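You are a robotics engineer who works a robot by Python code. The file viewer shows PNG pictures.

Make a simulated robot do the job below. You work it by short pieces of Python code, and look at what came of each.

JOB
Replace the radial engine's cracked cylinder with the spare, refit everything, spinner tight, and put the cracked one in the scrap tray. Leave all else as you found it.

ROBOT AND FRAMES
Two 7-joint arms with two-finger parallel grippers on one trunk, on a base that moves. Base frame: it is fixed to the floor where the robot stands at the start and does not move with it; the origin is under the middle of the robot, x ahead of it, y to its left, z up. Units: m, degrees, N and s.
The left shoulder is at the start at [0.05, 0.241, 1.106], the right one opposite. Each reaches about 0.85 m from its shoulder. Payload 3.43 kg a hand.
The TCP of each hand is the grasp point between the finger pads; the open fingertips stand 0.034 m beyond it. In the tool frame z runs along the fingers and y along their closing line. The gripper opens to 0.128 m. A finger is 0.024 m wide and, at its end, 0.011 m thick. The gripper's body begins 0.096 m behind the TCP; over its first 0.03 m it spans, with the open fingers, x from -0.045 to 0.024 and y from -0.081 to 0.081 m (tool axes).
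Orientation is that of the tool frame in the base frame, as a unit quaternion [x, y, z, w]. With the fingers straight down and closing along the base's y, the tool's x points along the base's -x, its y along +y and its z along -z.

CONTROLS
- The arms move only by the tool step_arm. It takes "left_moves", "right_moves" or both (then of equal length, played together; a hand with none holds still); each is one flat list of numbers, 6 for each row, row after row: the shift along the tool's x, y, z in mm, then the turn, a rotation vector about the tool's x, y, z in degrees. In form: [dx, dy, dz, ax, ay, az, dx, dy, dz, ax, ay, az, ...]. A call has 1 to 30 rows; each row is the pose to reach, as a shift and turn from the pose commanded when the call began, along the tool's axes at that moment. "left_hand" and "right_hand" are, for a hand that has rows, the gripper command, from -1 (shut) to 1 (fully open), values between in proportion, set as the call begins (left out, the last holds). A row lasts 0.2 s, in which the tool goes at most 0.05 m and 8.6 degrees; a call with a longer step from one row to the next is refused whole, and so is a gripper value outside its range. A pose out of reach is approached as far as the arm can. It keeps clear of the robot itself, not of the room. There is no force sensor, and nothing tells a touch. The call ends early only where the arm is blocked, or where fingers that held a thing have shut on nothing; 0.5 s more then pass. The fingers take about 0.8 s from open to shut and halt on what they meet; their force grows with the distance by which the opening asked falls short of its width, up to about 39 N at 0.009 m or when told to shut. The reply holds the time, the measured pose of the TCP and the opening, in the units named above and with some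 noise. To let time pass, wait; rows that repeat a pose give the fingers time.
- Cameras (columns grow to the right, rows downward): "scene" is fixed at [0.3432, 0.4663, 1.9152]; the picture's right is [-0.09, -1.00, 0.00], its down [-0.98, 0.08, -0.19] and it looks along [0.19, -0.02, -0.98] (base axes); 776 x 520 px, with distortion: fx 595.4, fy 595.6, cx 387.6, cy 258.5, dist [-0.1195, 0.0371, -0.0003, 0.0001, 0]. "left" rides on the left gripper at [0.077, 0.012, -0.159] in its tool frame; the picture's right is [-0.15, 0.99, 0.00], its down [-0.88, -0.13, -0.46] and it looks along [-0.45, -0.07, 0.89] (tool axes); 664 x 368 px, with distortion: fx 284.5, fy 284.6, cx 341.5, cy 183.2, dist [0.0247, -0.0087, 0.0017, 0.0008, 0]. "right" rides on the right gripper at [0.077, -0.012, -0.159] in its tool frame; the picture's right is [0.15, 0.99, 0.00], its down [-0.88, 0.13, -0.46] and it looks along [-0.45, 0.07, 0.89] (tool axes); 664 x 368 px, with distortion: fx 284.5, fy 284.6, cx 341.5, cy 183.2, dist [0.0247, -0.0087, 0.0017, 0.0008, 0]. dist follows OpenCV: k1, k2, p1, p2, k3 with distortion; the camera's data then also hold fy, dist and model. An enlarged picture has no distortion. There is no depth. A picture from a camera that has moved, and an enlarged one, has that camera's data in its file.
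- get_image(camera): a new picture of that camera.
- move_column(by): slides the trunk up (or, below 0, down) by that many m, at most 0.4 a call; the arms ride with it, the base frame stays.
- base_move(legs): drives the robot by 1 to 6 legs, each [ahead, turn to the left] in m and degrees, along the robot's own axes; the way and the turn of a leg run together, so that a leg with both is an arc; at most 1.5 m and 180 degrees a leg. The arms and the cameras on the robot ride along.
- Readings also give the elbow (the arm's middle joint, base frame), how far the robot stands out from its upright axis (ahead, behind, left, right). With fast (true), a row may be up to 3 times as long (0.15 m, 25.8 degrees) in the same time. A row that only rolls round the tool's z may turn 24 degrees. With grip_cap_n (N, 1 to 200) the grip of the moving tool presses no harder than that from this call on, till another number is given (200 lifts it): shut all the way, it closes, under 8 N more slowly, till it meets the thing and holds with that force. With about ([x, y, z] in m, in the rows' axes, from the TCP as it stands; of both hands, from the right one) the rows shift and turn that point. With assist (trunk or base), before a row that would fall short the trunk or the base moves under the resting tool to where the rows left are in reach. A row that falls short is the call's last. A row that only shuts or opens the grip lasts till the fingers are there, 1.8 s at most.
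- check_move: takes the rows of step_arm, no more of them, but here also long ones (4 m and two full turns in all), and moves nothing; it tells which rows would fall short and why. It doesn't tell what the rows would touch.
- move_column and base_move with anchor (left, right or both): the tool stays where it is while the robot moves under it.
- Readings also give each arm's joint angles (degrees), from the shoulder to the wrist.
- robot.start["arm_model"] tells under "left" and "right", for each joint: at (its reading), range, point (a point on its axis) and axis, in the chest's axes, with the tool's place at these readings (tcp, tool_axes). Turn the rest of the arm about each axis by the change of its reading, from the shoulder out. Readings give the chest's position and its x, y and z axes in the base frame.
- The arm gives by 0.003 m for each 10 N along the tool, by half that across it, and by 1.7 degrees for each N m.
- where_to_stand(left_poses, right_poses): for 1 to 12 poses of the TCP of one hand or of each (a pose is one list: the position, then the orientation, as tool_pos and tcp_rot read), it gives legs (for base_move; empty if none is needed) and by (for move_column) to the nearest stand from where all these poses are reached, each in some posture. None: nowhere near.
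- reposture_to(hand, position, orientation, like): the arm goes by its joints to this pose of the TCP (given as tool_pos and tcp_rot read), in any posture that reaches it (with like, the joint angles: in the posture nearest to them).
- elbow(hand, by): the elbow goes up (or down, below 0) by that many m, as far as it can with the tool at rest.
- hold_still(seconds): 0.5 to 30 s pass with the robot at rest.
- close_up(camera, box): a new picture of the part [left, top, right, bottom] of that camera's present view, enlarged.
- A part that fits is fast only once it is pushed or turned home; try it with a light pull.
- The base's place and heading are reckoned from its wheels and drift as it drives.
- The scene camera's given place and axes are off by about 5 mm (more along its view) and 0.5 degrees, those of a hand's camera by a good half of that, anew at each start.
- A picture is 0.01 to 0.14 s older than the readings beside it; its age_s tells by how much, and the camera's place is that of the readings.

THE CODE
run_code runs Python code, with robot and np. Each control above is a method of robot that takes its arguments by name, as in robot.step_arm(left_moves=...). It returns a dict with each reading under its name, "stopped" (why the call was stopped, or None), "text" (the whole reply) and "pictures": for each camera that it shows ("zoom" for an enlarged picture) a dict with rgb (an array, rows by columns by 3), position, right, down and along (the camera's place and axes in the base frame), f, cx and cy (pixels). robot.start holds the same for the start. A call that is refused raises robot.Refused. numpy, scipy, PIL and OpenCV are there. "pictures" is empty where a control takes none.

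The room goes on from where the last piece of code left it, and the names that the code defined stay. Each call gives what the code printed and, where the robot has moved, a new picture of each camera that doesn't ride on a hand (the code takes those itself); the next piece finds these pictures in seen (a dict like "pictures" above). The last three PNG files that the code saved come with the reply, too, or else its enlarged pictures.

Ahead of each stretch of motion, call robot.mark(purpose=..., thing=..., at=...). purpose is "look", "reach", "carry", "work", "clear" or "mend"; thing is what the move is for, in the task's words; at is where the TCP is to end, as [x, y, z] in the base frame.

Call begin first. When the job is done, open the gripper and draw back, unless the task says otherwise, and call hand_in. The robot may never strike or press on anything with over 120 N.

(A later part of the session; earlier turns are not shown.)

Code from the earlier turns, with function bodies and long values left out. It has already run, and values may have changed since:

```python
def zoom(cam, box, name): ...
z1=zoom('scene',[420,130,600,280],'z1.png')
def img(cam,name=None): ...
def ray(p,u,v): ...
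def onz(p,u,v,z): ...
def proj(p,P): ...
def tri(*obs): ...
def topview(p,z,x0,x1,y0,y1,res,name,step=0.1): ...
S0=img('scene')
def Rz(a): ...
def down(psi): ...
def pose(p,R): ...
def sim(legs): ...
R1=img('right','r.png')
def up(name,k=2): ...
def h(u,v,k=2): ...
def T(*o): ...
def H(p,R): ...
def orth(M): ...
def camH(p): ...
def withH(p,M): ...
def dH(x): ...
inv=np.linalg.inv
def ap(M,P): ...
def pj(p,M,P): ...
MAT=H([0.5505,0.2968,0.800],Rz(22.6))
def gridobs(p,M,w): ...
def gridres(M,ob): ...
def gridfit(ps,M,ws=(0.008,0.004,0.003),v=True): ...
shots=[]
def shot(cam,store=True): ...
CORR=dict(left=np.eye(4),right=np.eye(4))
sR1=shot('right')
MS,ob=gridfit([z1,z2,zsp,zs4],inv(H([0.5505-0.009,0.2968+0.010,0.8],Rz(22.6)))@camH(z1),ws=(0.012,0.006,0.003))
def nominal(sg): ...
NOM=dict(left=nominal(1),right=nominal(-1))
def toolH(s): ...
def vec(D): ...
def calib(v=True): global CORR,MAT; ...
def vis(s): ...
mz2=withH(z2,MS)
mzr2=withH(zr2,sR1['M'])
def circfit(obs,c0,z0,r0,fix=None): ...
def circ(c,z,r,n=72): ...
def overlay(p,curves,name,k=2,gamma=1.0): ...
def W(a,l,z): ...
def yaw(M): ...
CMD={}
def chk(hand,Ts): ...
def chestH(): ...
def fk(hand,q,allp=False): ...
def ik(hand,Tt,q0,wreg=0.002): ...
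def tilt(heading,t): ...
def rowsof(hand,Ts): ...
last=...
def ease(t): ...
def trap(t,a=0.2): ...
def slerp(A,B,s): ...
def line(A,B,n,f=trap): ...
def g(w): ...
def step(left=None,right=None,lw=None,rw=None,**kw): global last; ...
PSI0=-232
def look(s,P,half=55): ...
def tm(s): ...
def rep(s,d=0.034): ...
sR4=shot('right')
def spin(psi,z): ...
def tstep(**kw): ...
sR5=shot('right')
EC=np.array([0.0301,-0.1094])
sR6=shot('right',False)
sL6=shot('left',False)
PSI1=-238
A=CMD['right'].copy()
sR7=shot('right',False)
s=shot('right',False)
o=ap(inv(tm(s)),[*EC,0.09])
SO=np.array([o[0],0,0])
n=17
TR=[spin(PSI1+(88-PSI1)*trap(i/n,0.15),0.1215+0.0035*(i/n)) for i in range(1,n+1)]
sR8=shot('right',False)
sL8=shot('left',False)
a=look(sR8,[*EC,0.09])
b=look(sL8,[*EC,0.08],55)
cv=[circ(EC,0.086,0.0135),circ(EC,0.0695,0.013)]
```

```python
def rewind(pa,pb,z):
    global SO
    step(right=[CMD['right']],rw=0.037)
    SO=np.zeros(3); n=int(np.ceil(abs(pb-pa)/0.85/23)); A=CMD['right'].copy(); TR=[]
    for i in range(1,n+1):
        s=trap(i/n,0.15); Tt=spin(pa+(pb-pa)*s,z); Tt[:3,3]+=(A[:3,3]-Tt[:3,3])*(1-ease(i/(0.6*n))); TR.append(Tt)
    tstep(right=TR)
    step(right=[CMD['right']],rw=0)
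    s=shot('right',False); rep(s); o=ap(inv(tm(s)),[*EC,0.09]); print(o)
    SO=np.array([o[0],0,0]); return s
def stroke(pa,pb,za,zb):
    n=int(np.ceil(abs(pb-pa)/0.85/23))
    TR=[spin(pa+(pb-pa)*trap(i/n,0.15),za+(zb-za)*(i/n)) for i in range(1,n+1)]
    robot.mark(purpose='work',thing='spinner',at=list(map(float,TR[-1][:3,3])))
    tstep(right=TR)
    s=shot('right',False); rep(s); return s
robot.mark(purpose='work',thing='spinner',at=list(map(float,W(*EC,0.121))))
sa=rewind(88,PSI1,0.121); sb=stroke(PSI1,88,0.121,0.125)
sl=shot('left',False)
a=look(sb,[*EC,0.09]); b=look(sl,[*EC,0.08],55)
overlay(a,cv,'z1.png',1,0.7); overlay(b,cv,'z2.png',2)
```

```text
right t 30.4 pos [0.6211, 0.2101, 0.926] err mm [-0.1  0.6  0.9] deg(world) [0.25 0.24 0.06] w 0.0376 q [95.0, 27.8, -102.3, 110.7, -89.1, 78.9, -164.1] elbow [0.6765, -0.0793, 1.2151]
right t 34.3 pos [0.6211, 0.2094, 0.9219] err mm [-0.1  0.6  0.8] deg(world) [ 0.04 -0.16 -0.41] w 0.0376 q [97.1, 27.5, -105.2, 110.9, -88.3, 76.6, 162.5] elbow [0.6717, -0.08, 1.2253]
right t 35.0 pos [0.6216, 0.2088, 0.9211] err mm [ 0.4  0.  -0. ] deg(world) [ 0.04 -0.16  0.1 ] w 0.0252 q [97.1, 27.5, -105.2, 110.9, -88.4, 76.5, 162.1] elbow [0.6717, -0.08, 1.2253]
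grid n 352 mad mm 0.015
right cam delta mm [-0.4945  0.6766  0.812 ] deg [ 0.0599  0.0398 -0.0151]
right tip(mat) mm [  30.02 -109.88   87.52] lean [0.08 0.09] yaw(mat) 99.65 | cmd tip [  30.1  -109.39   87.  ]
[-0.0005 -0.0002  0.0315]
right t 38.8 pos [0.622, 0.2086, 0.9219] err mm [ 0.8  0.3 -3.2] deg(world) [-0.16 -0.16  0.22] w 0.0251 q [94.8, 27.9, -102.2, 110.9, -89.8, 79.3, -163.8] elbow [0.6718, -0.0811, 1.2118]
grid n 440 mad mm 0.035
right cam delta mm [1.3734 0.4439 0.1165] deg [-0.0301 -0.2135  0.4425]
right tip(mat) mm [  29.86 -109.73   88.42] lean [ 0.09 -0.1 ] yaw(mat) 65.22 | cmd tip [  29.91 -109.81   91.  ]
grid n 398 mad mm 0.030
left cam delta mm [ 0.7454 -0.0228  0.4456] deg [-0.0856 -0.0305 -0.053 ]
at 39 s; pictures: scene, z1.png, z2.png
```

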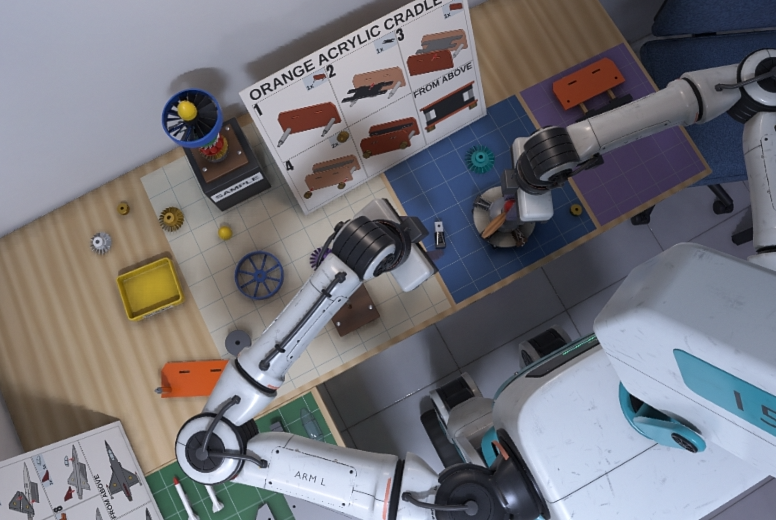

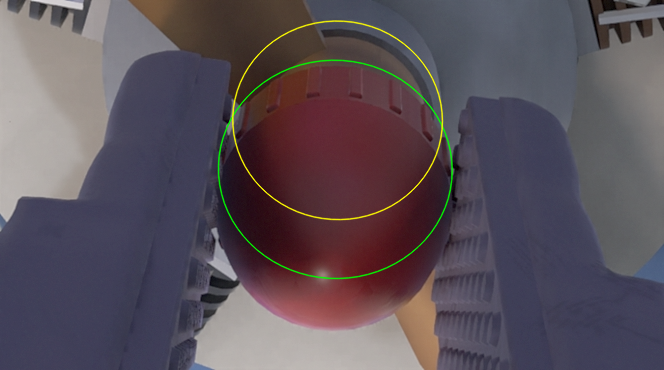

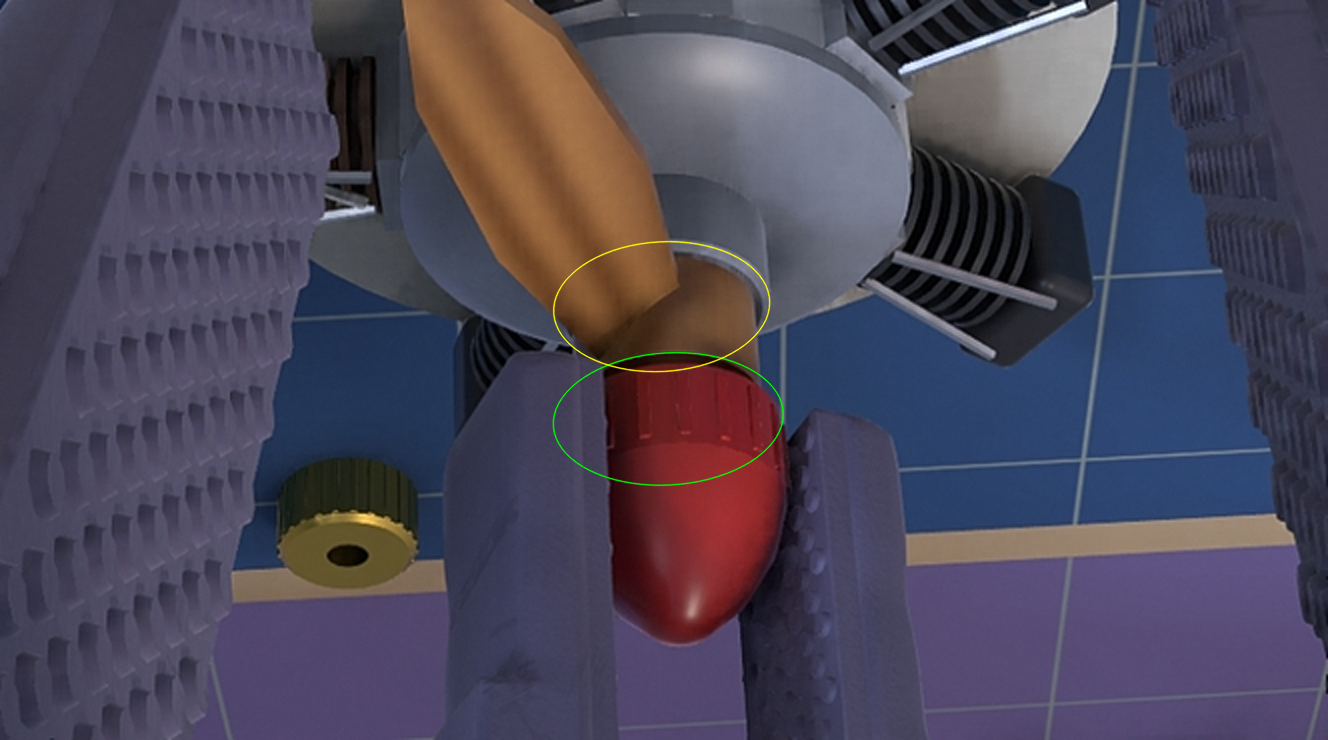

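```python
robot.mark(purpose='work',thing='spinner',at=list(map(float,W(*EC,0.1222))))
sa4=rewind(88,PSI1,0.1222); sb4=stroke(PSI1,88,0.1222,0.1262)
sl=shot('left',False)
a=look(sb4,[*EC,0.09]); b=look(sl,[*EC,0.08],55)
overlay(a,cv,'z1.png',1,0.7); overlay(b,cv,'z2.png',1)
```

```text
right t 39.6 pos [0.6211, 0.2084, 0.9251] err mm [-0.1  0.1 -0. ] deg(world) [-0.09 -0.24 -0.11] w 0.037 q [95.0, 27.9, -101.9, 111.0, -89.4, 79.6, -163.6] elbow [0.676, -0.0826, 1.2172]
right t 43.4 pos [0.6218, 0.2091, 0.9227] err mm [0.6 0.3 0.4] deg(world) [0.16 0.04 0.1 ] w 0.037 q [96.0, 27.5, -104.3, 110.9, -89.1, 77.2, 162.4] elbow [0.6708, -0.0796, 1.222]
right t 44.1 pos [0.6216, 0.2102, 0.9215] err mm [ 0.4  1.4 -0.8] deg(world) [ 0.26 -0.01 -0.05] w 0.025 q [96.0, 27.5, -104.3, 110.8, -89.1, 77.2, 162.3] elbow [0.6708, -0.0796, 1.222]
grid n 352 mad mm 0.014
right cam delta mm [-0.2501  0.4029  0.3485] deg [-0.071  -0.0498  0.0518]
right tip(mat) mm [  29.84 -108.89   88.44] lean [0.07 0.2 ] yaw(mat) 99.43 | cmd tip [  30.1  -109.39   88.2 ]
[ 0.0005 -0.0002  0.0324]
right t 48.0 pos [0.6223, 0.2097, 0.9232] err mm [ 1.1  0.4 -3.1] deg(world) [0.   0.   0.22] w 0.025 q [94.5, 27.8, -102.3, 110.7, -89.9, 78.9, -164.1] elbow [0.6727, -0.0825, 1.2175]
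grid n 439 mad mm 0.035
right cam delta mm [ 1.055  -0.21    0.6039] deg [-0.1073 -0.1113  0.4537]
right tip(mat) mm [  30.26 -108.79   89.32] lean [-0.02  0.19] yaw(mat) 65.41 | cmd tip [  30.32 -108.9    92.2 ]
grid n 403 mad mm 0.029
left cam delta mm [ 0.6813 -0.0008  0.361 ] deg [-0.084  -0.0273 -0.0458]
at 48 s; pictures: scene, z1.png, z2.png
```

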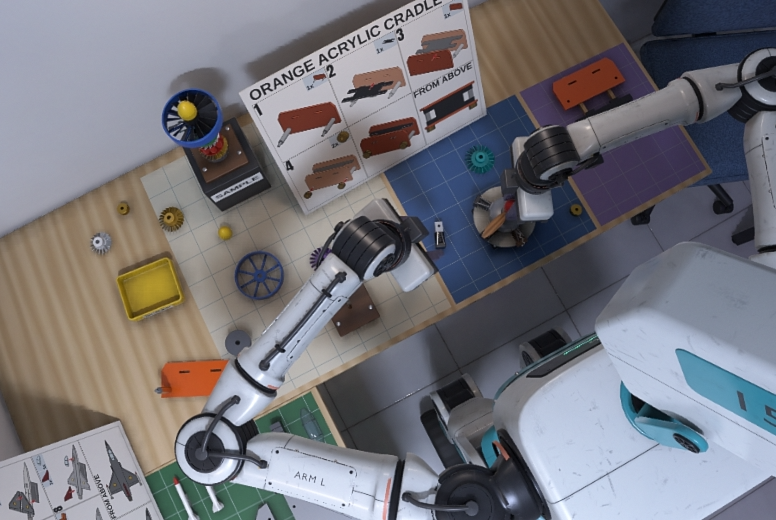

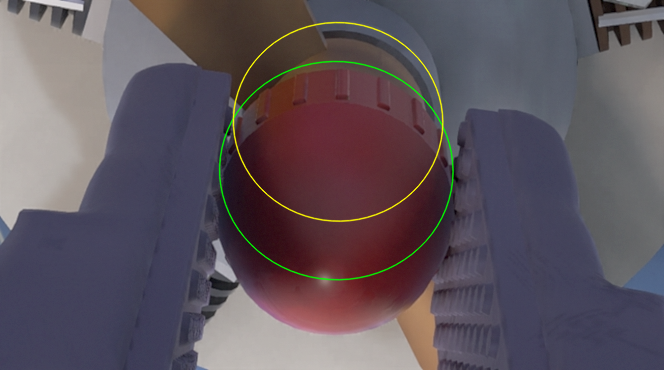

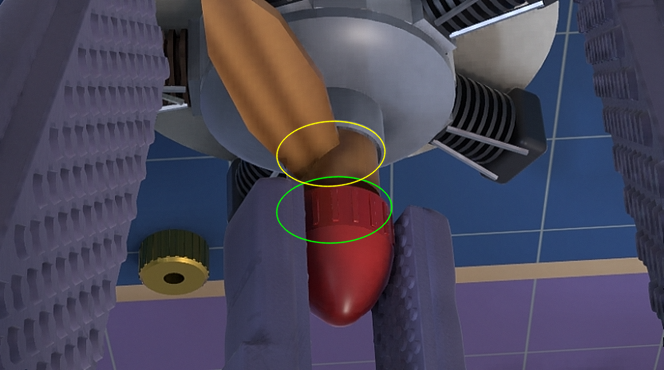

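```python
zc=0.1222; total=320+3*326
for k in range(2):
    zc+=0.0009
    robot.mark(purpose='work',thing='spinner',at=list(map(float,W(*EC,zc))))
    sa=rewind(88,PSI1,zc); sb=stroke(PSI1,88,zc,zc+0.004); total+=326
    rise=(tm(sb)[2,3]-tm(sa)[2,3])*1000; print('rise',rise,'total',total)
    if rise>1.6 or rise<0.6: break
sl=shot('left',False)
a=look(sb,[*EC,0.09]); b=look(sl,[*EC,0.08],55)
overlay(a,cv,'z1.png',1,0.7); overlay(b,cv,'z2.png',1)
```

```text
right t 48.9 pos [0.6209, 0.2097, 0.9258] err mm [-0.3  0.4 -0.5] deg(world) [0.08 0.08 0.06] w 0.0368 q [94.8, 27.8, -102.1, 110.9, -89.5, 79.2, -163.5] elbow [0.6739, -0.0802, 1.2195]
right t 52.7 pos [0.6206, 0.2082, 0.9225] err mm [-0.6 -0.6 -0.7] deg(world) [-0.06 -0.1  -0.05] w 0.0368 q [96.8, 27.3, -104.3, 110.9, -88.4, 77.5, 162.6] elbow [0.6717, -0.0775, 1.224]
right t 53.5 pos [0.621, 0.2094, 0.9227] err mm [-0.2  0.6 -0.5] deg(world) [ 0.09 -0.31 -0.05] w 0.0249 q [96.8, 27.4, -104.3, 110.9, -88.6, 77.4, 162.6] elbow [0.6717, -0.0775, 1.224]
grid n 353 mad mm 0.014
right cam delta mm [ 0.7044  1.0247 -0.0953] deg [0.0222 0.0292 0.1202]
right tip(mat) mm [  29.82 -108.73   89.18] lean [ 0.21 -0.01] yaw(mat) 99.39 | cmd tip [  30.1  -109.39   89.1 ]
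[ 0.0007 -0.0002  0.0332]
right t 57.3 pos [0.6214, 0.2102, 0.9282] err mm [0.2 0.7 1. ] deg(world) [-0.   -0.16 -0.11] w 0.0249 q [95.4, 27.9, -101.4, 110.9, -88.9, 80.1, -163.8] elbow [0.6709, -0.0812, 1.2142]
grid n 442 mad mm 0.034
right cam delta mm [0.5408 0.9121 0.1406] deg [ 0.0363 -0.0808  0.2213]
right tip(mat) mm [  29.69 -108.8    93.87] lean [ 0.17 -0.02] yaw(mat) 65.34 | cmd tip [  30.39 -108.75   93.1 ]
rise 4.694784142890124 total 1624
grid n 406 mad mm 0.032
left cam delta mm [0.6987 0.6359 0.5661] deg [0.0437 0.0596 0.1443]
at 57 s; pictures: scene, z1.png, z2.png
```

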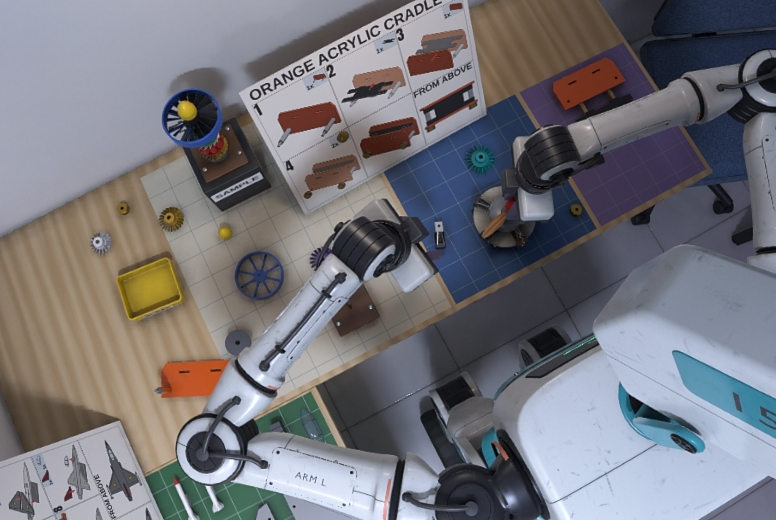

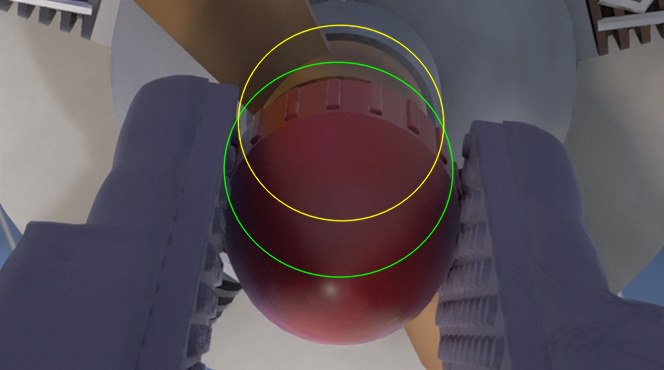

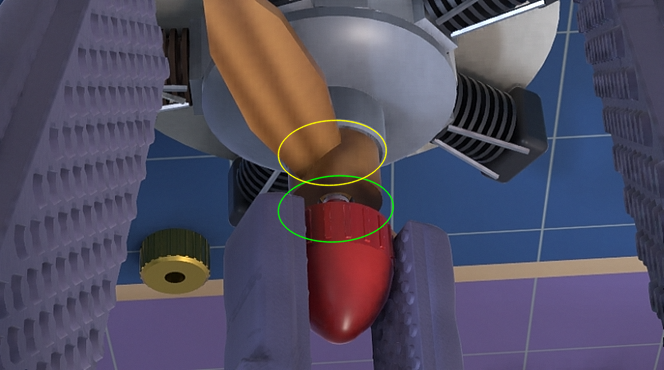

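```python
sSPIN=sb; SPIN_O=ap(inv(tm(sa)),[*EC,0.0886]); print(SPIN_O); SPINCMD=CMD['right'].copy()
def MP(p,psi,hd=0,t=0): return MAT@H(p,tilt(hd,t)*down(psi))
for P,psi,hd,t in [([0.10,-0.31,0.14],20,90,28),([0.09,-0.31,0.14],25,80,30),([0.07,-0.31,0.14],15,80,30)]:
    Tt=MP(P,psi,hd,t); print(ik('right',Tt,last['right_joint angles']))
    Cm=inv(MAT)@Tt@NOM['right']@CORR['right']; print(Cm[:3,3],proj(withH(R1,Cm),[[*EC,0.1],[-0.03,-0.11,0.04]]))
    print(ap(inv(MAT)@Tt,[[0,0.1,-0.1],[-0.045,0.1,-0.1],[0,-0.1,-0.1]]))
print('teal',onz(withH(z1,MS),283,98,0.02),'nut',onz(withH(z1,MS),614,276,0.012),'board',onz(withH(S0,MS),305,213,0),onz(withH(S0,MS),486,117,0))
print('tips',onz(mz2,*h(514,779),0.078),onz(mz2,*h(1137,136),0.078))
```

```text
[ 0.0007 -0.0002  0.0346]
(array([  44. ,   54.8,  -33.5,   95.8,  -90. ,   94.6, -169. ]), 2.74, array([ 0.587, -0.245,  1.07 ]))
[ 0.0334 -0.4084  0.2561] [[513.2152 132.064 ]
 [507.8887  55.3549]]
[[ 0.0658 -0.274   0.2724]
 [ 0.1081 -0.2604  0.2796]
 [ 0.1342 -0.4399  0.1842]]
(array([  40.2,   61.6,  -34. ,  104.6,  -90. ,   85.2, -169. ]), 6.47, array([ 0.569, -0.275,  1.084]))
[ 0.0147 -0.4149  0.2445] [[504.7357 147.3182]
 [511.9584  68.4306]]
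[[ 0.0372 -0.2794  0.2676]
 [ 0.0773 -0.2638  0.2805]
 [ 0.1255 -0.4391  0.1856]]
(array([  62.2,   73.3,  -66.1,  105.8,  -74.4,   70.5, -169. ]), 0.0, array([ 0.563, -0.303,  1.151]))
[-0.0112 -0.4046  0.2498] [[501.0853 135.9511]
 [496.6815  55.3917]]
[[ 0.0333 -0.2746  0.2719]
 [ 0.0764 -0.2655  0.2814]
 [ 0.0893 -0.4439  0.1813]]
teal [ 0.1575 -0.131   0.02  ] nut [-0.0213 -0.2481  0.012 ] board [0.2212 0.2251 0.    ] [ 0.2329 -0.1905  0.    ]
tips [ 0.0067 -0.0387  0.078 ] [ 0.0527 -0.18    0.078 ]
at 57 s; pictures: none, as the robot has not moved
```

```python
def sstep(t,a,b): return ease((t-a)/(b-a))
def hop(A,B,n,zup,xy=(0.15,0.85),upf=(0,0.35),dnf=(0.6,1),rot=None):
    rot=rot or xy; out=[]
    for i in range(1,n+1):
        t=i/n; p=A[:3,3]+(B[:3,3]-A[:3,3])*sstep(t,*xy)
        p[2]=A[2,3]+(zup-A[2,3])*sstep(t,*upf)+(B[2,3]-zup)*sstep(t,*dnf)
        out.append(H(p,slerp(A,B,trap((t-rot[0])/(rot[1]-rot[0])))))
    return out
def lim(hand,Ts):
    v=np.array([vec(inv(a)@b) for a,b in zip([CMD[hand]]+Ts[:-1],Ts)]); return np.linalg.norm(v[:,:3],axis=1).max().round(1),np.linalg.norm(v[:,3:],axis=1).max().round(1)
def tips(Ts): return np.array([ap(inv(MAT)@t,[0,0,0.034]) for t in Ts])
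body=np.array([[x,y,z] for x in(-0.05,0.03) for y in(-0.105,-0.05,0,0.05,0.105) for z in(-0.096,-0.16)]+[[0.12,0,-0.17],[0.07,0,-0.17],[0,0,0.034]]+[[0.06*np.cos(a),0.06*np.sin(a),-0.24] for a in np.arange(0,6.2,0.8)])
def gap(A,B): return np.linalg.norm(ap(A,body)[:,None]-ap(B,body)[None],axis=2).min()
RSB=MP([0.055,-0.315,0.145],0,90,30)
print(ik('right',RSB,last['right_joint angles']))
Cm=inv(MAT)@RSB@NOM['right']@CORR['right']; print(Cm[:3,3],proj(withH(R1,Cm),[[*EC,0.1],[-0.03,-0.11,0.04]]))
n=20
TR=hop(CMD['right'],RSB,n,CMD['right'][2,3]+0.03,xy=(0.15,0.72),upf=(0,0.25),dnf=(0.5,0.8),rot=(0.15,0.75))
PGR=MP([*EC,0.0735+0.034],-72); PAB=MP([*EC,0.105+0.034],-72)
TL=hop(CMD['left'],PAB,n,CMD['left'][2,3],xy=(0.35,0.95),dnf=(0.55,1))
print(lim('right',TR),lim('left',TL),[round(gap(a,b),3) for a,b in zip(TL,TR)], gap(MP([-0.02,-0.11,0.07],0),RSB), gap(MP([0.03,-0.11,0.17],0),RSB))
print(tips(TR)[:8].round(3))
print(robot.check_move(left_moves=rowsof('left',TL),right_moves=rowsof('right',TR))['text'])
```

```text
(array([  91.1,   74.1,  -99.4,  104.1,  -63.9,   68.6, -157.9]), 0.0, array([ 0.569, -0.302,  1.192]))
[-0.0187 -0.396   0.27  ] [[496.0645 113.2981]
 [468.1002  41.4217]]
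(np.float64(27.2), np.float64(7.4)) (np.float64(25.7), np.float64(2.8)) [np.float64(0.094), np.float64(0.092), np.float64(0.091), np.float64(0.096), np.float64(0.111), np.float64(0.132), np.float64(0.156), np.float64(0.179), np.float64(0.198), np.float64(0.211), np.float64(0.219), np.float64(0.224), np.float64(0.214), np.float64(0.194), np.float64(0.167), np.float64(0.143), np.float64(0.124), np.float64(0.112), np.float64(0.105), np.float64(0.105)] 0.07645869427844514 0.0639997214041336
[[ 0.03  -0.109  0.096]
 [ 0.03  -0.109  0.104]
 [ 0.03  -0.109  0.113]
 [ 0.031 -0.113  0.12 ]
 [ 0.032 -0.124  0.123]
 [ 0.033 -0.141  0.123]
 [ 0.035 -0.162  0.124]
 [ 0.038 -0.186  0.124]]
every row is in reach
at 57 s; pictures: scene
```

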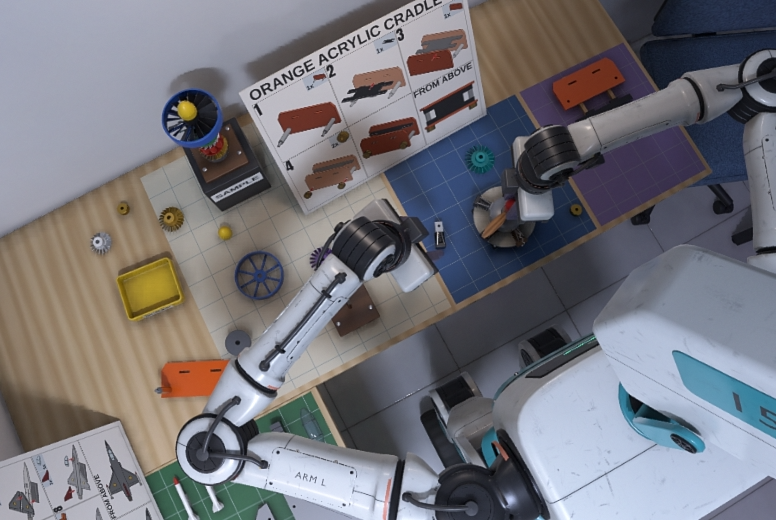

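```python
robot.mark(purpose='carry',thing='spinner',at=list(map(float,RSB[:3,3])))
step(left=TL,right=TR,lw=0.042)
sL9=shot('left'); sR9=shot('right'); rep(sL9); calib(); rep(sL9)
a9=look(sL9,[*EC,0.08]); b9=look(sR9,[*EC,0.07],55)
cv=[circ(EC,0.085,0.011),circ(EC,0.0695,0.013),circ(EC,0.095,0.003)]
overlay(a9,cv,'z1.png',2,0.8); overlay(b9,cv,'z2.png',2,0.8); overlay(sR9['full'],[],'z3.png',1)
```

```text
left t 61.6 pos [0.6217, 0.2085, 0.9381] err mm [ 0.5 -0.3 -1. ] deg(world) [-0.08  0.06  0.01] w 0.0419 q [87.5, -0.2, -91.0, 87.3, 87.7, -88.8, 16.2] elbow [0.4787, 0.4762, 1.1826]
right t 61.6 pos [0.7233, 0.029, 0.9451] err mm [ 0.6  0.7 -0.1] deg(world) [-0.29 -0.15  0.21] w 0.0249 q [88.6, 74.2, -96.7, 104.3, -64.8, 69.0, -157.6] elbow [0.567, -0.3023, 1.1923]
grid n 409 mad mm 0.026
left cam delta mm [-0.0988  1.5951 -0.6437] deg [-0.0019  0.0571  0.0037]
grid n 430 mad mm 0.022
right cam delta mm [ 0.7524 -0.2189 -0.2213] deg [-0.068   0.0332  0.0545]
left tip(mat) mm [  29.69 -109.35  106.87] lean [-0.12  0.07] yaw(mat) -72.06 | cmd tip [  30.1 -109.4  105. ]
MAT [551.6184 298.5576 799.3704   0.0069   0.0086  22.4562] 
L [ 1.321  -0.435   2.0492  0.0058  0.0507  0.0482] 
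R [ 3.4416 -1.5664 11.9772 -0.5379 -0.3422 -0.0205] 
finger [-0.3448 -0.2989  0.4555] cost 17.983569577674636
right [ 0.11  0.21 -0.4   0.06  0.01 -0.  ]
left [ 0.42 -0.86 -0.33 -0.02 -0.    0.  ]
right [ 0.61  0.32  0.09 -0.03  0.03  0.04]
left [0.02 0.24 0.85 0.04 0.01 0.07]
right [-0.31 -0.61  0.54  0.07 -0.09 -0.04]
left [ 0.16  0.57  0.3   0.01 -0.02 -0.05]
left [-0.94  0.04 -0.89 -0.03  0.   -0.02]
right [ 0.26  0.46  0.02 -0.06 -0.03  0.03]
left tip(mat) mm [  29.66 -109.25  107.25] lean [-0.14  0.04] yaw(mat) -72.07 | cmd tip [  30.02 -109.53  105.78]
at 62 s; pictures: scene, z1.png, z2.png, z3.png
```

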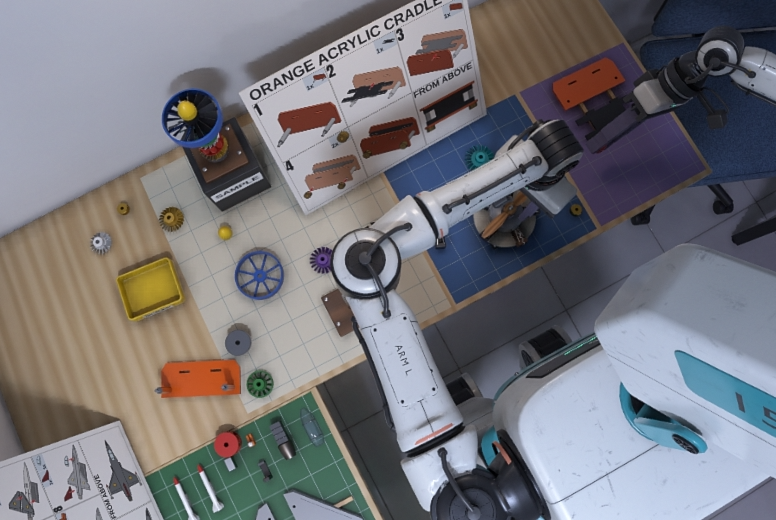

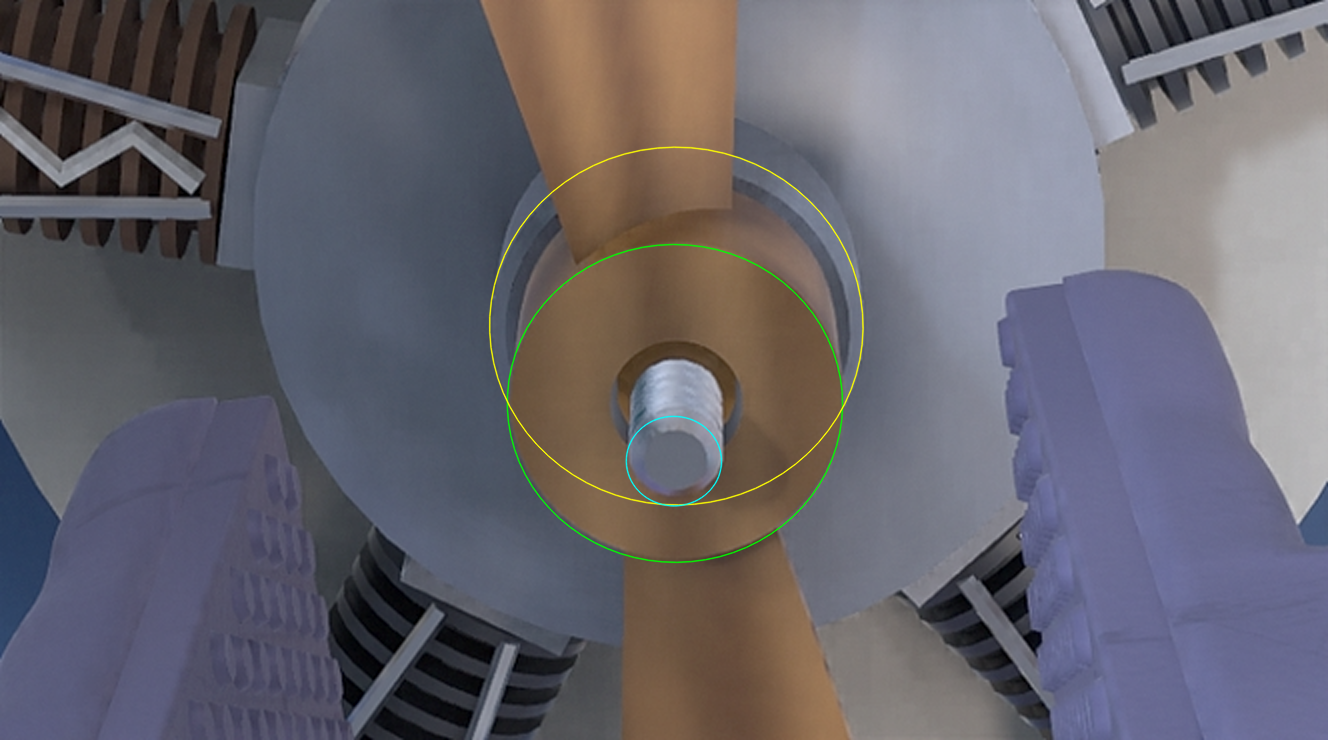

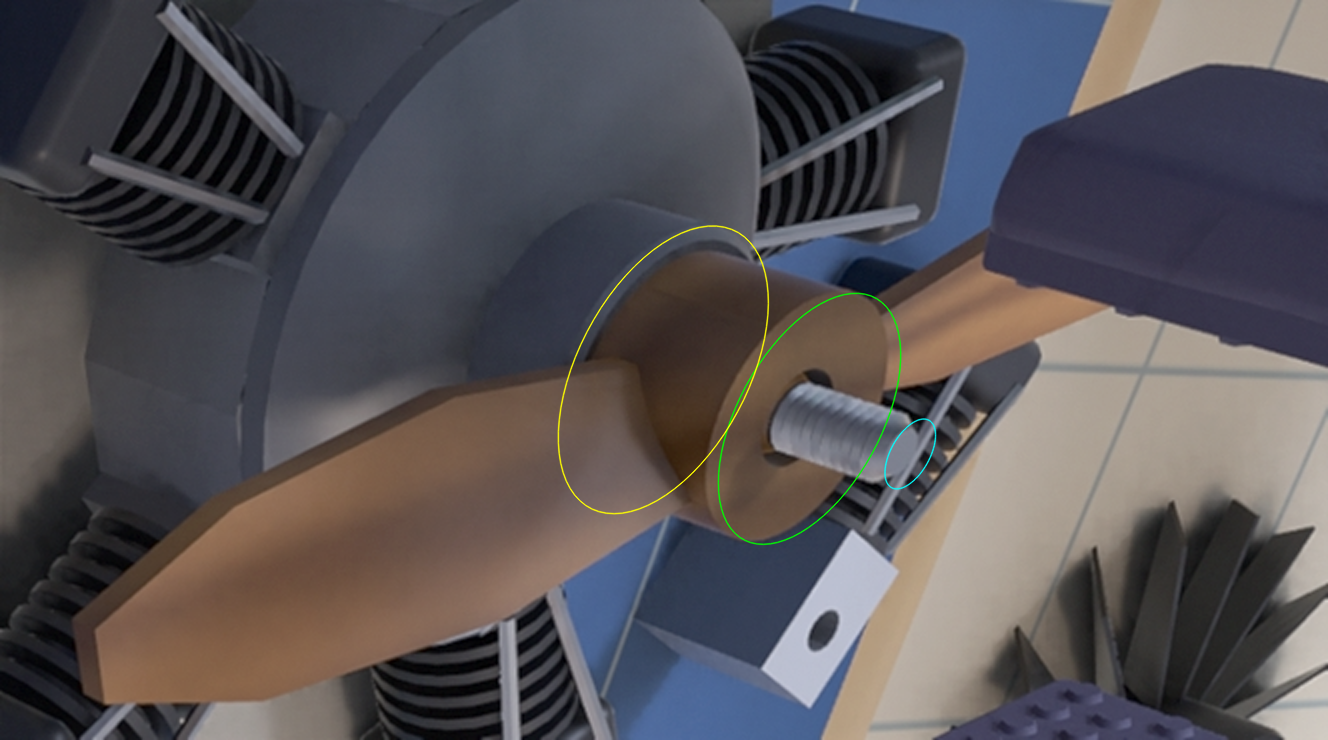

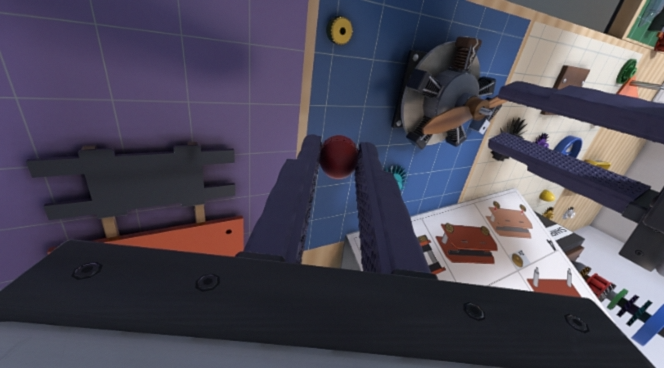

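```python
print('shaft top',tri((a9,*h(673,458)),(b9,*h(903,450))))
print('hub top',circfit([(a9,[(513,400),(560,287),(675,243),(790,287),(843,402),(790,517),(675,558),(560,512)]),(b9,[(707,480),(745,375),(800,315),(855,293),(888,340),(840,480),(790,530),(745,540)])],EC,0.084,0.011))
print('bore',circfit([(a9,[(611,400),(630,358),(676,341),(722,358),(742,400),(735,428),(618,428)]),(b9,[(765,445),(780,400),(817,369),(832,385),(778,465)])],EC,0.084,0.004))
def fing(s,w):
    return [ap(tm(s),[[0.0117,sg*(w/2+0.0007),0.02],[0.0117,sg*(w/2+0.0007),0.034],[-0.0117,sg*(w/2+0.0007),0.034],[-0.0117,sg*(w/2+0.0007),0.02]]) for sg in(-1,1)]
b=look(sR9,[*EC,0.1],55)
overlay(b,fing(sL9,0.0419),'z1.png',2,0.7); overlay(a9,fing(sL9,0.0419),'z2.png',1,0.7)
```

```text
shaft top (array([ 0.03  , -0.1095,  0.0943]), [0.05, 0.05])
hub top (array([ 0.0303, -0.1095,  0.0841,  0.0109]), np.float64(0.1450386307179733))
bore (array([ 0.0302, -0.1094,  0.0841,  0.0042]), np.float64(0.07501504203785977))
at 62 s; pictures: z1.png, z2.png
```

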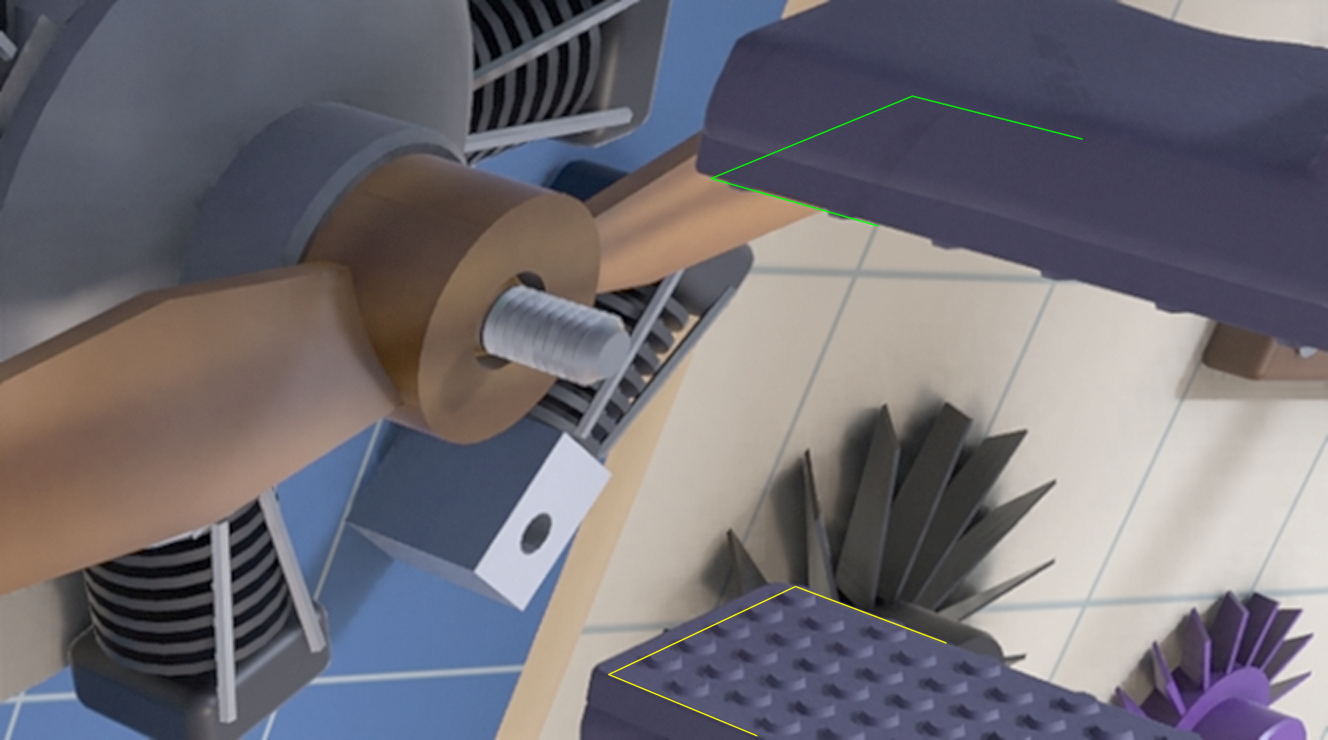

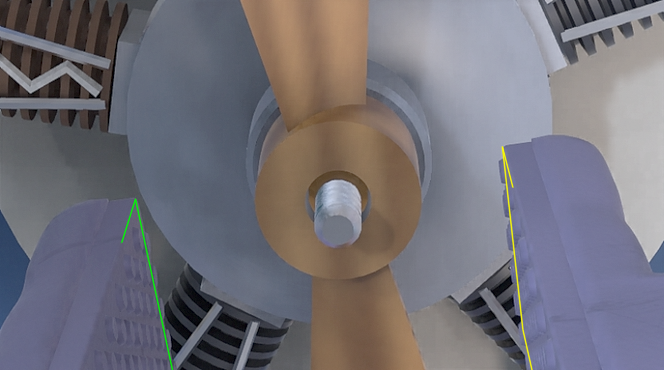

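```python
EC=np.array([0.0301,-0.10945]); TIP=0.035
def tip(s): return ap(tm(s),[0,0,TIP])
def rep(s,d=TIP):
    Tt=tm(s); print(s['cam'],'tip(mat) mm',(ap(Tt,[0,0,d])*1000).round(2),'lean',np.degrees(Tt[:2,2]).round(2),'yaw(mat) %.2f'%yaw(Tt),'| cmd tip',(ap(inv(MAT)@CMD[s['cam']],[0,0,d])*1000).round(2))
def shifted(Tt,d):
    o=Tt.copy(); o[:3,3]+=MAT[:3,:3]@np.asarray(d,float); return o
def mark(p,t,Tt): robot.mark(purpose=p,thing=t,at=list(map(float,Tt[:3,3])))
PGR=shifted(CMD['left'],np.r_[EC,0.072]-tip(sL9))
mark('reach','propeller',PGR)
step(left=line(CMD['left'],PGR,4,ease),lw=0.034)
step(left=[PGR],lw=0)
sPG=shot('left',False); rep(sPG)
aPG=look(sPG,[*EC,0.08]); overlay(aPG,[],'z1.png',1,0.8)
if 0.017<last['left_width']<0.024:
    PUP=shifted(PGR,[0,0,0.036]); mark('work','propeller',PUP)
    step(left=line(PGR,PUP,6,ease))
    sPU=shot('left',False); rep(sPU); sr=shot('right',False)
    aPU=look(sPU,[*EC,0.116]); bPU=look(sr,[*EC,0.095],70)
    overlay(aPU,[],'z2.png',1,0.8); overlay(bPU,[],'z3.png',2,0.8)
```

```text
left t 62.9 pos [0.6221, 0.2092, 0.9044] err mm [ 0.4  0.4 -0.5] deg(world) [-0.08  0.06  0.01] w 0.0338 q [84.1, -0.4, -93.6, 86.3, 84.5, -86.1, 15.6] elbow [0.478, 0.4726, 1.1648]
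left t 64.0 pos [0.622, 0.2089, 0.9044] err mm [ 0.3  0.1 -0.5] deg(world) [-0.14  0.21 -0.09] w 0.0209 q [84.1, -0.4, -93.6, 86.3, 84.5, -86.1, 15.6] elbow [0.478, 0.4726, 1.1648]
grid n 398 mad mm 0.025
left cam delta mm [1.2221 0.2126 1.2215] deg [0.0248 0.0086 0.0207]
left tip(mat) mm [  30.47 -109.07   71.04] lean [-0.13 -0.02] yaw(mat) -72.09 | cmd tip [  30.47 -109.73   70.54]
left t 65.6 pos [0.623, 0.209, 0.9405] err mm [ 1.3  0.2 -0.4] deg(world) [-0.14  0.21 -0.09] w 0.0209 q [87.5, -0.2, -91.2, 87.1, 87.7, -88.6, 15.9] elbow [0.4809, 0.4742, 1.1851]
grid n 418 mad mm 0.025
left cam delta mm [ 1.4306 -0.205   0.0322] deg [0.0369 0.0548 0.0472]
left tip(mat) mm [  30.72 -108.78  106.69] lean [-0.1 -0. ] yaw(mat) -72.09 | cmd tip [  30.47 -109.73  106.54]
grid n 421 mad mm 0.019
right cam delta mm [ 0.3567 -0.297   0.0106] deg [-0.0368  0.0364  0.0631]
at 66 s; pictures: scene, z1.png, z2.png, z3.png
```

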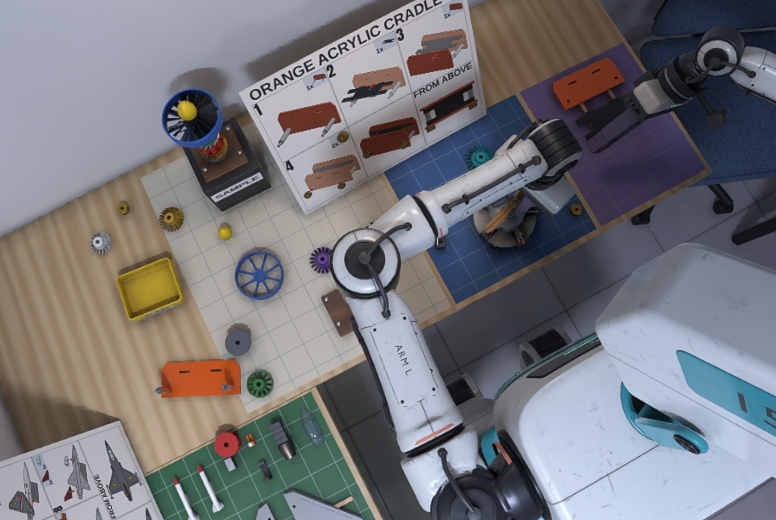

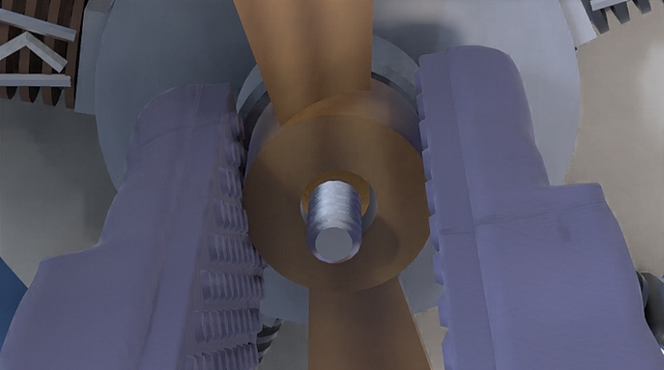

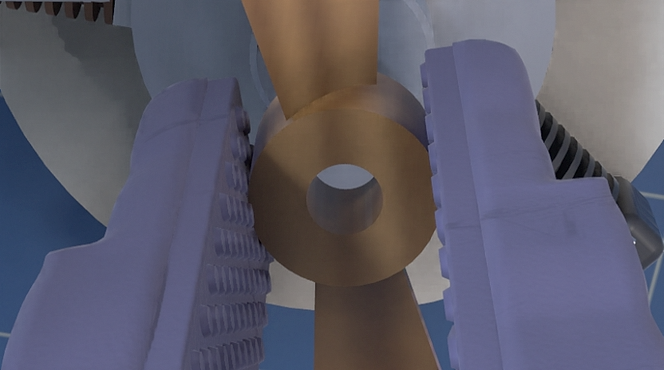

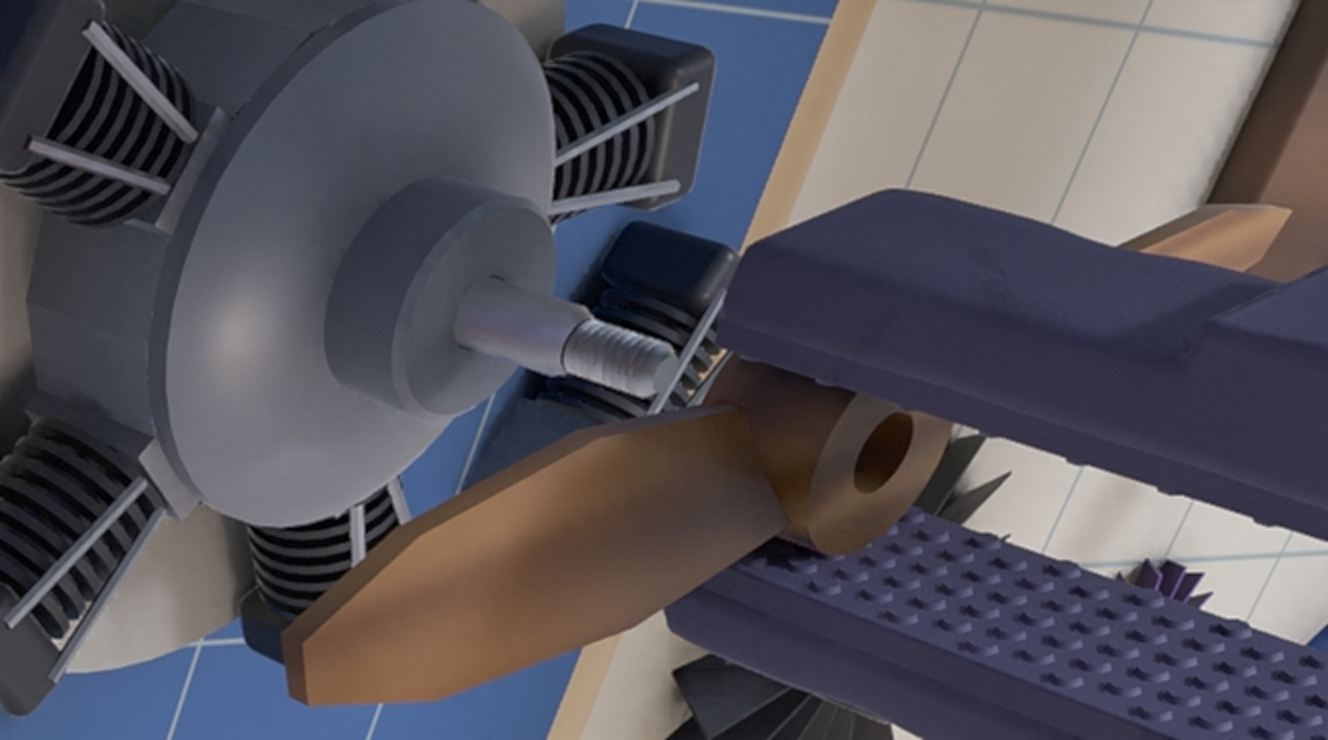

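```python
print(onz(mzr2,*h(672,317),0),onz(withH(sR1['full'],sR1['M']),419,101,0))
PPK=MP([-0.036,0.028,0.0007+TIP],-85)
TL=hop(CMD['left'],PPK,13,CMD['left'][2,3],xy=(0,0.65),dnf=(0.35,1))
print(lim('left',TL)); print(tips(TL).round(3))
c=chk('left',TL); print(c)
if c.startswith('every'):
    mark('carry','propeller',PPK); step(left=TL)
    sPK=shot('left',False); rep(sPK)
    aPK=look(sPK,[-0.036,0.028,0.01]); overlay(aPK,[],'z1.png',1,0.8); overlay(sPK['full'],[],'z2.png',1)
    overlay(img('right'),[],'z3.png',1)
```

```text
[0.0501 0.0502 0.    ] [-0.0729  0.0501  0.    ]
(np.float64(26.9), np.float64(1.9))
[[ 0.028 -0.104  0.108]
 [ 0.021 -0.09   0.108]
 [ 0.011 -0.07   0.108]
 [-0.    -0.046  0.108]
 [-0.012 -0.022  0.107]
 [-0.022 -0.     0.099]
 [-0.031  0.017  0.086]
 [-0.035  0.027  0.069]
 [-0.036  0.028  0.05 ]
 [-0.036  0.028  0.032]
 [-0.036  0.028  0.017]
 [-0.036  0.028  0.006]
 [-0.036  0.028  0.002]]
every row is in reach
left t 68.5 pos [0.5082, 0.3116, 0.8348] err mm [ 0.5  0.9 -0.3] deg(world) [-0.01 -0.01  0.03] w 0.0209 q [77.4, 24.7, -102.1, 117.0, 71.8, -80.0, 10.7] elbow [0.4052, 0.5889, 1.1261]
grid n 152 mad mm 0.016
left cam delta mm [-0.3274  0.6343 -0.6321] deg [-0.1494 -0.0421  0.0735]
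left tip(mat) mm [-35.74  28.95   1.61] lean [-0.06 -0.03] yaw(mat) -85.02 | cmd tip [-36.   28.    0.7]
at 69 s; pictures: scene, z1.png, z2.png, z3.png
```

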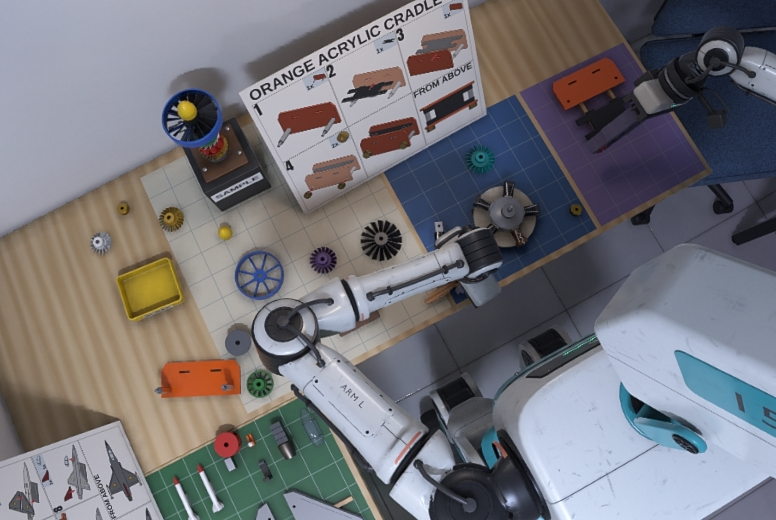

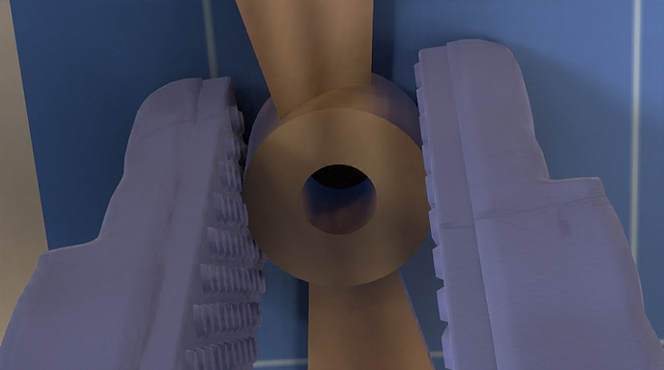

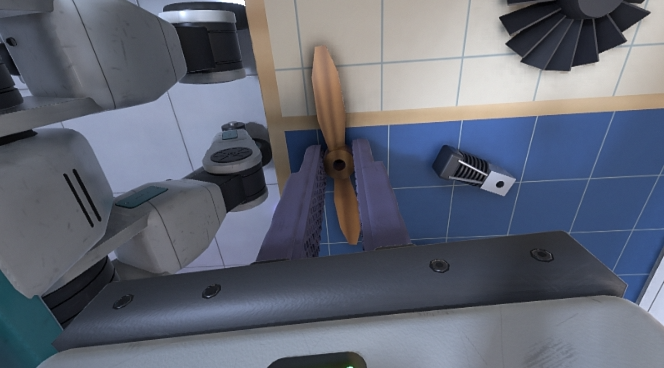

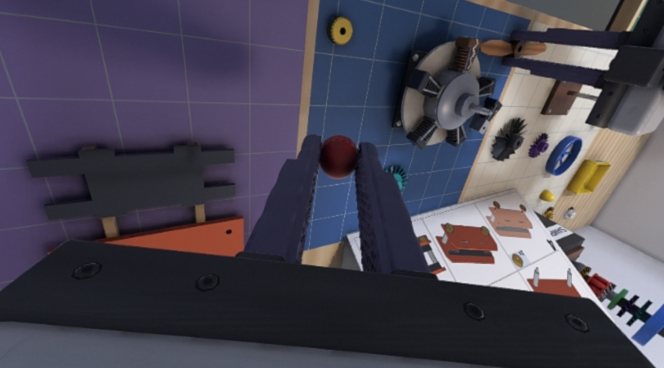

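```python
spA=look(sPK,[0.055,0.018,0.015],60)
mark('clear','propeller',PPK)
step(left=[PPK],lw=0.038)
s=shot('left',False); aPK2=look(s,[-0.036,0.028,0.01]); sPK2=s; rep(s)
CGR=MP([*EC,0.0622+TIP],-50); CGR=shifted(CGR,[0,-0.0005,0])
TL=hop(PPK,CGR,14,W(0,0,0.108+TIP)[2],xy=(0.12,0.72),upf=(0,0.42),dnf=(0.6,1))
print(lim('left',TL)); print(tips(TL).round(3))
mark('reach','front cover',CGR); step(left=TL)
sCG=shot('left',False); rep(sCG); sr=shot('right',False)
a=look(sCG,[*EC,0.065]); b=look(sr,[*EC,0.07],55)
overlay(a,[],'z1.png',1,0.8); overlay(b,[],'z2.png',1,0.8); overlay(spA,[],'z3.png',2,0.8)
```

```text
left t 69.3 pos [0.5082, 0.3115, 0.8347] err mm [ 0.5  0.8 -0.4] deg(world) [-0.01 -0.01  0.03] w 0.0377 q [77.4, 24.7, -102.1, 117.0, 71.8, -80.0, 10.7] elbow [0.4052, 0.5889, 1.1261]
grid n 155 mad mm 0.016
left cam delta mm [-0.3827  0.2716  0.0278] deg [-0.145  -0.0595  0.0711]
left tip(mat) mm [-35.9   28.9    0.85] lean [-0.08 -0.02] yaw(mat) -85.03 | cmd tip [-36.   28.    0.7]
(np.float64(32.0), np.float64(5.2))
[[-0.036  0.028  0.01 ]
 [-0.036  0.027  0.03 ]
 [-0.032  0.019  0.057]
 [-0.024  0.002  0.083]
 [-0.013 -0.02   0.103]
 [-0.002 -0.044  0.109]
 [ 0.01  -0.068  0.109]
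 [ 0.02  -0.089  0.109]
 [ 0.027 -0.104  0.108]
 [ 0.03  -0.11   0.1  ]
 [ 0.03  -0.11   0.089]
 [ 0.03  -0.11   0.077]
 [ 0.03  -0.11   0.067]
 [ 0.03  -0.11   0.063]]
left t 72.4 pos [0.622, 0.2105, 0.8976] err mm [0.5 2.1 1. ] deg(world) [ 0.36  0.02 -0.  ] w 0.0377 q [83.3, -0.6, -93.9, 86.1, 83.5, -85.9, 37.7] elbow [0.4805, 0.4729, 1.1561]
grid n 381 mad mm 0.029
left cam delta mm [ 0.4749  0.0498 -1.2937] deg [ 0.1042 -0.0664 -0.0039]
left tip(mat) mm [  30.24 -108.34   64.37] lean [-0.02  0.29] yaw(mat) -50.08 | cmd tip [  30.1  -109.95   62.2 ]
grid n 421 mad mm 0.020
right cam delta mm [ 0.3266 -0.2675 -0.1083] deg [-0.0416  0.0356  0.0565]
at 72 s; pictures: scene, z1.png, z2.png, z3.png
```

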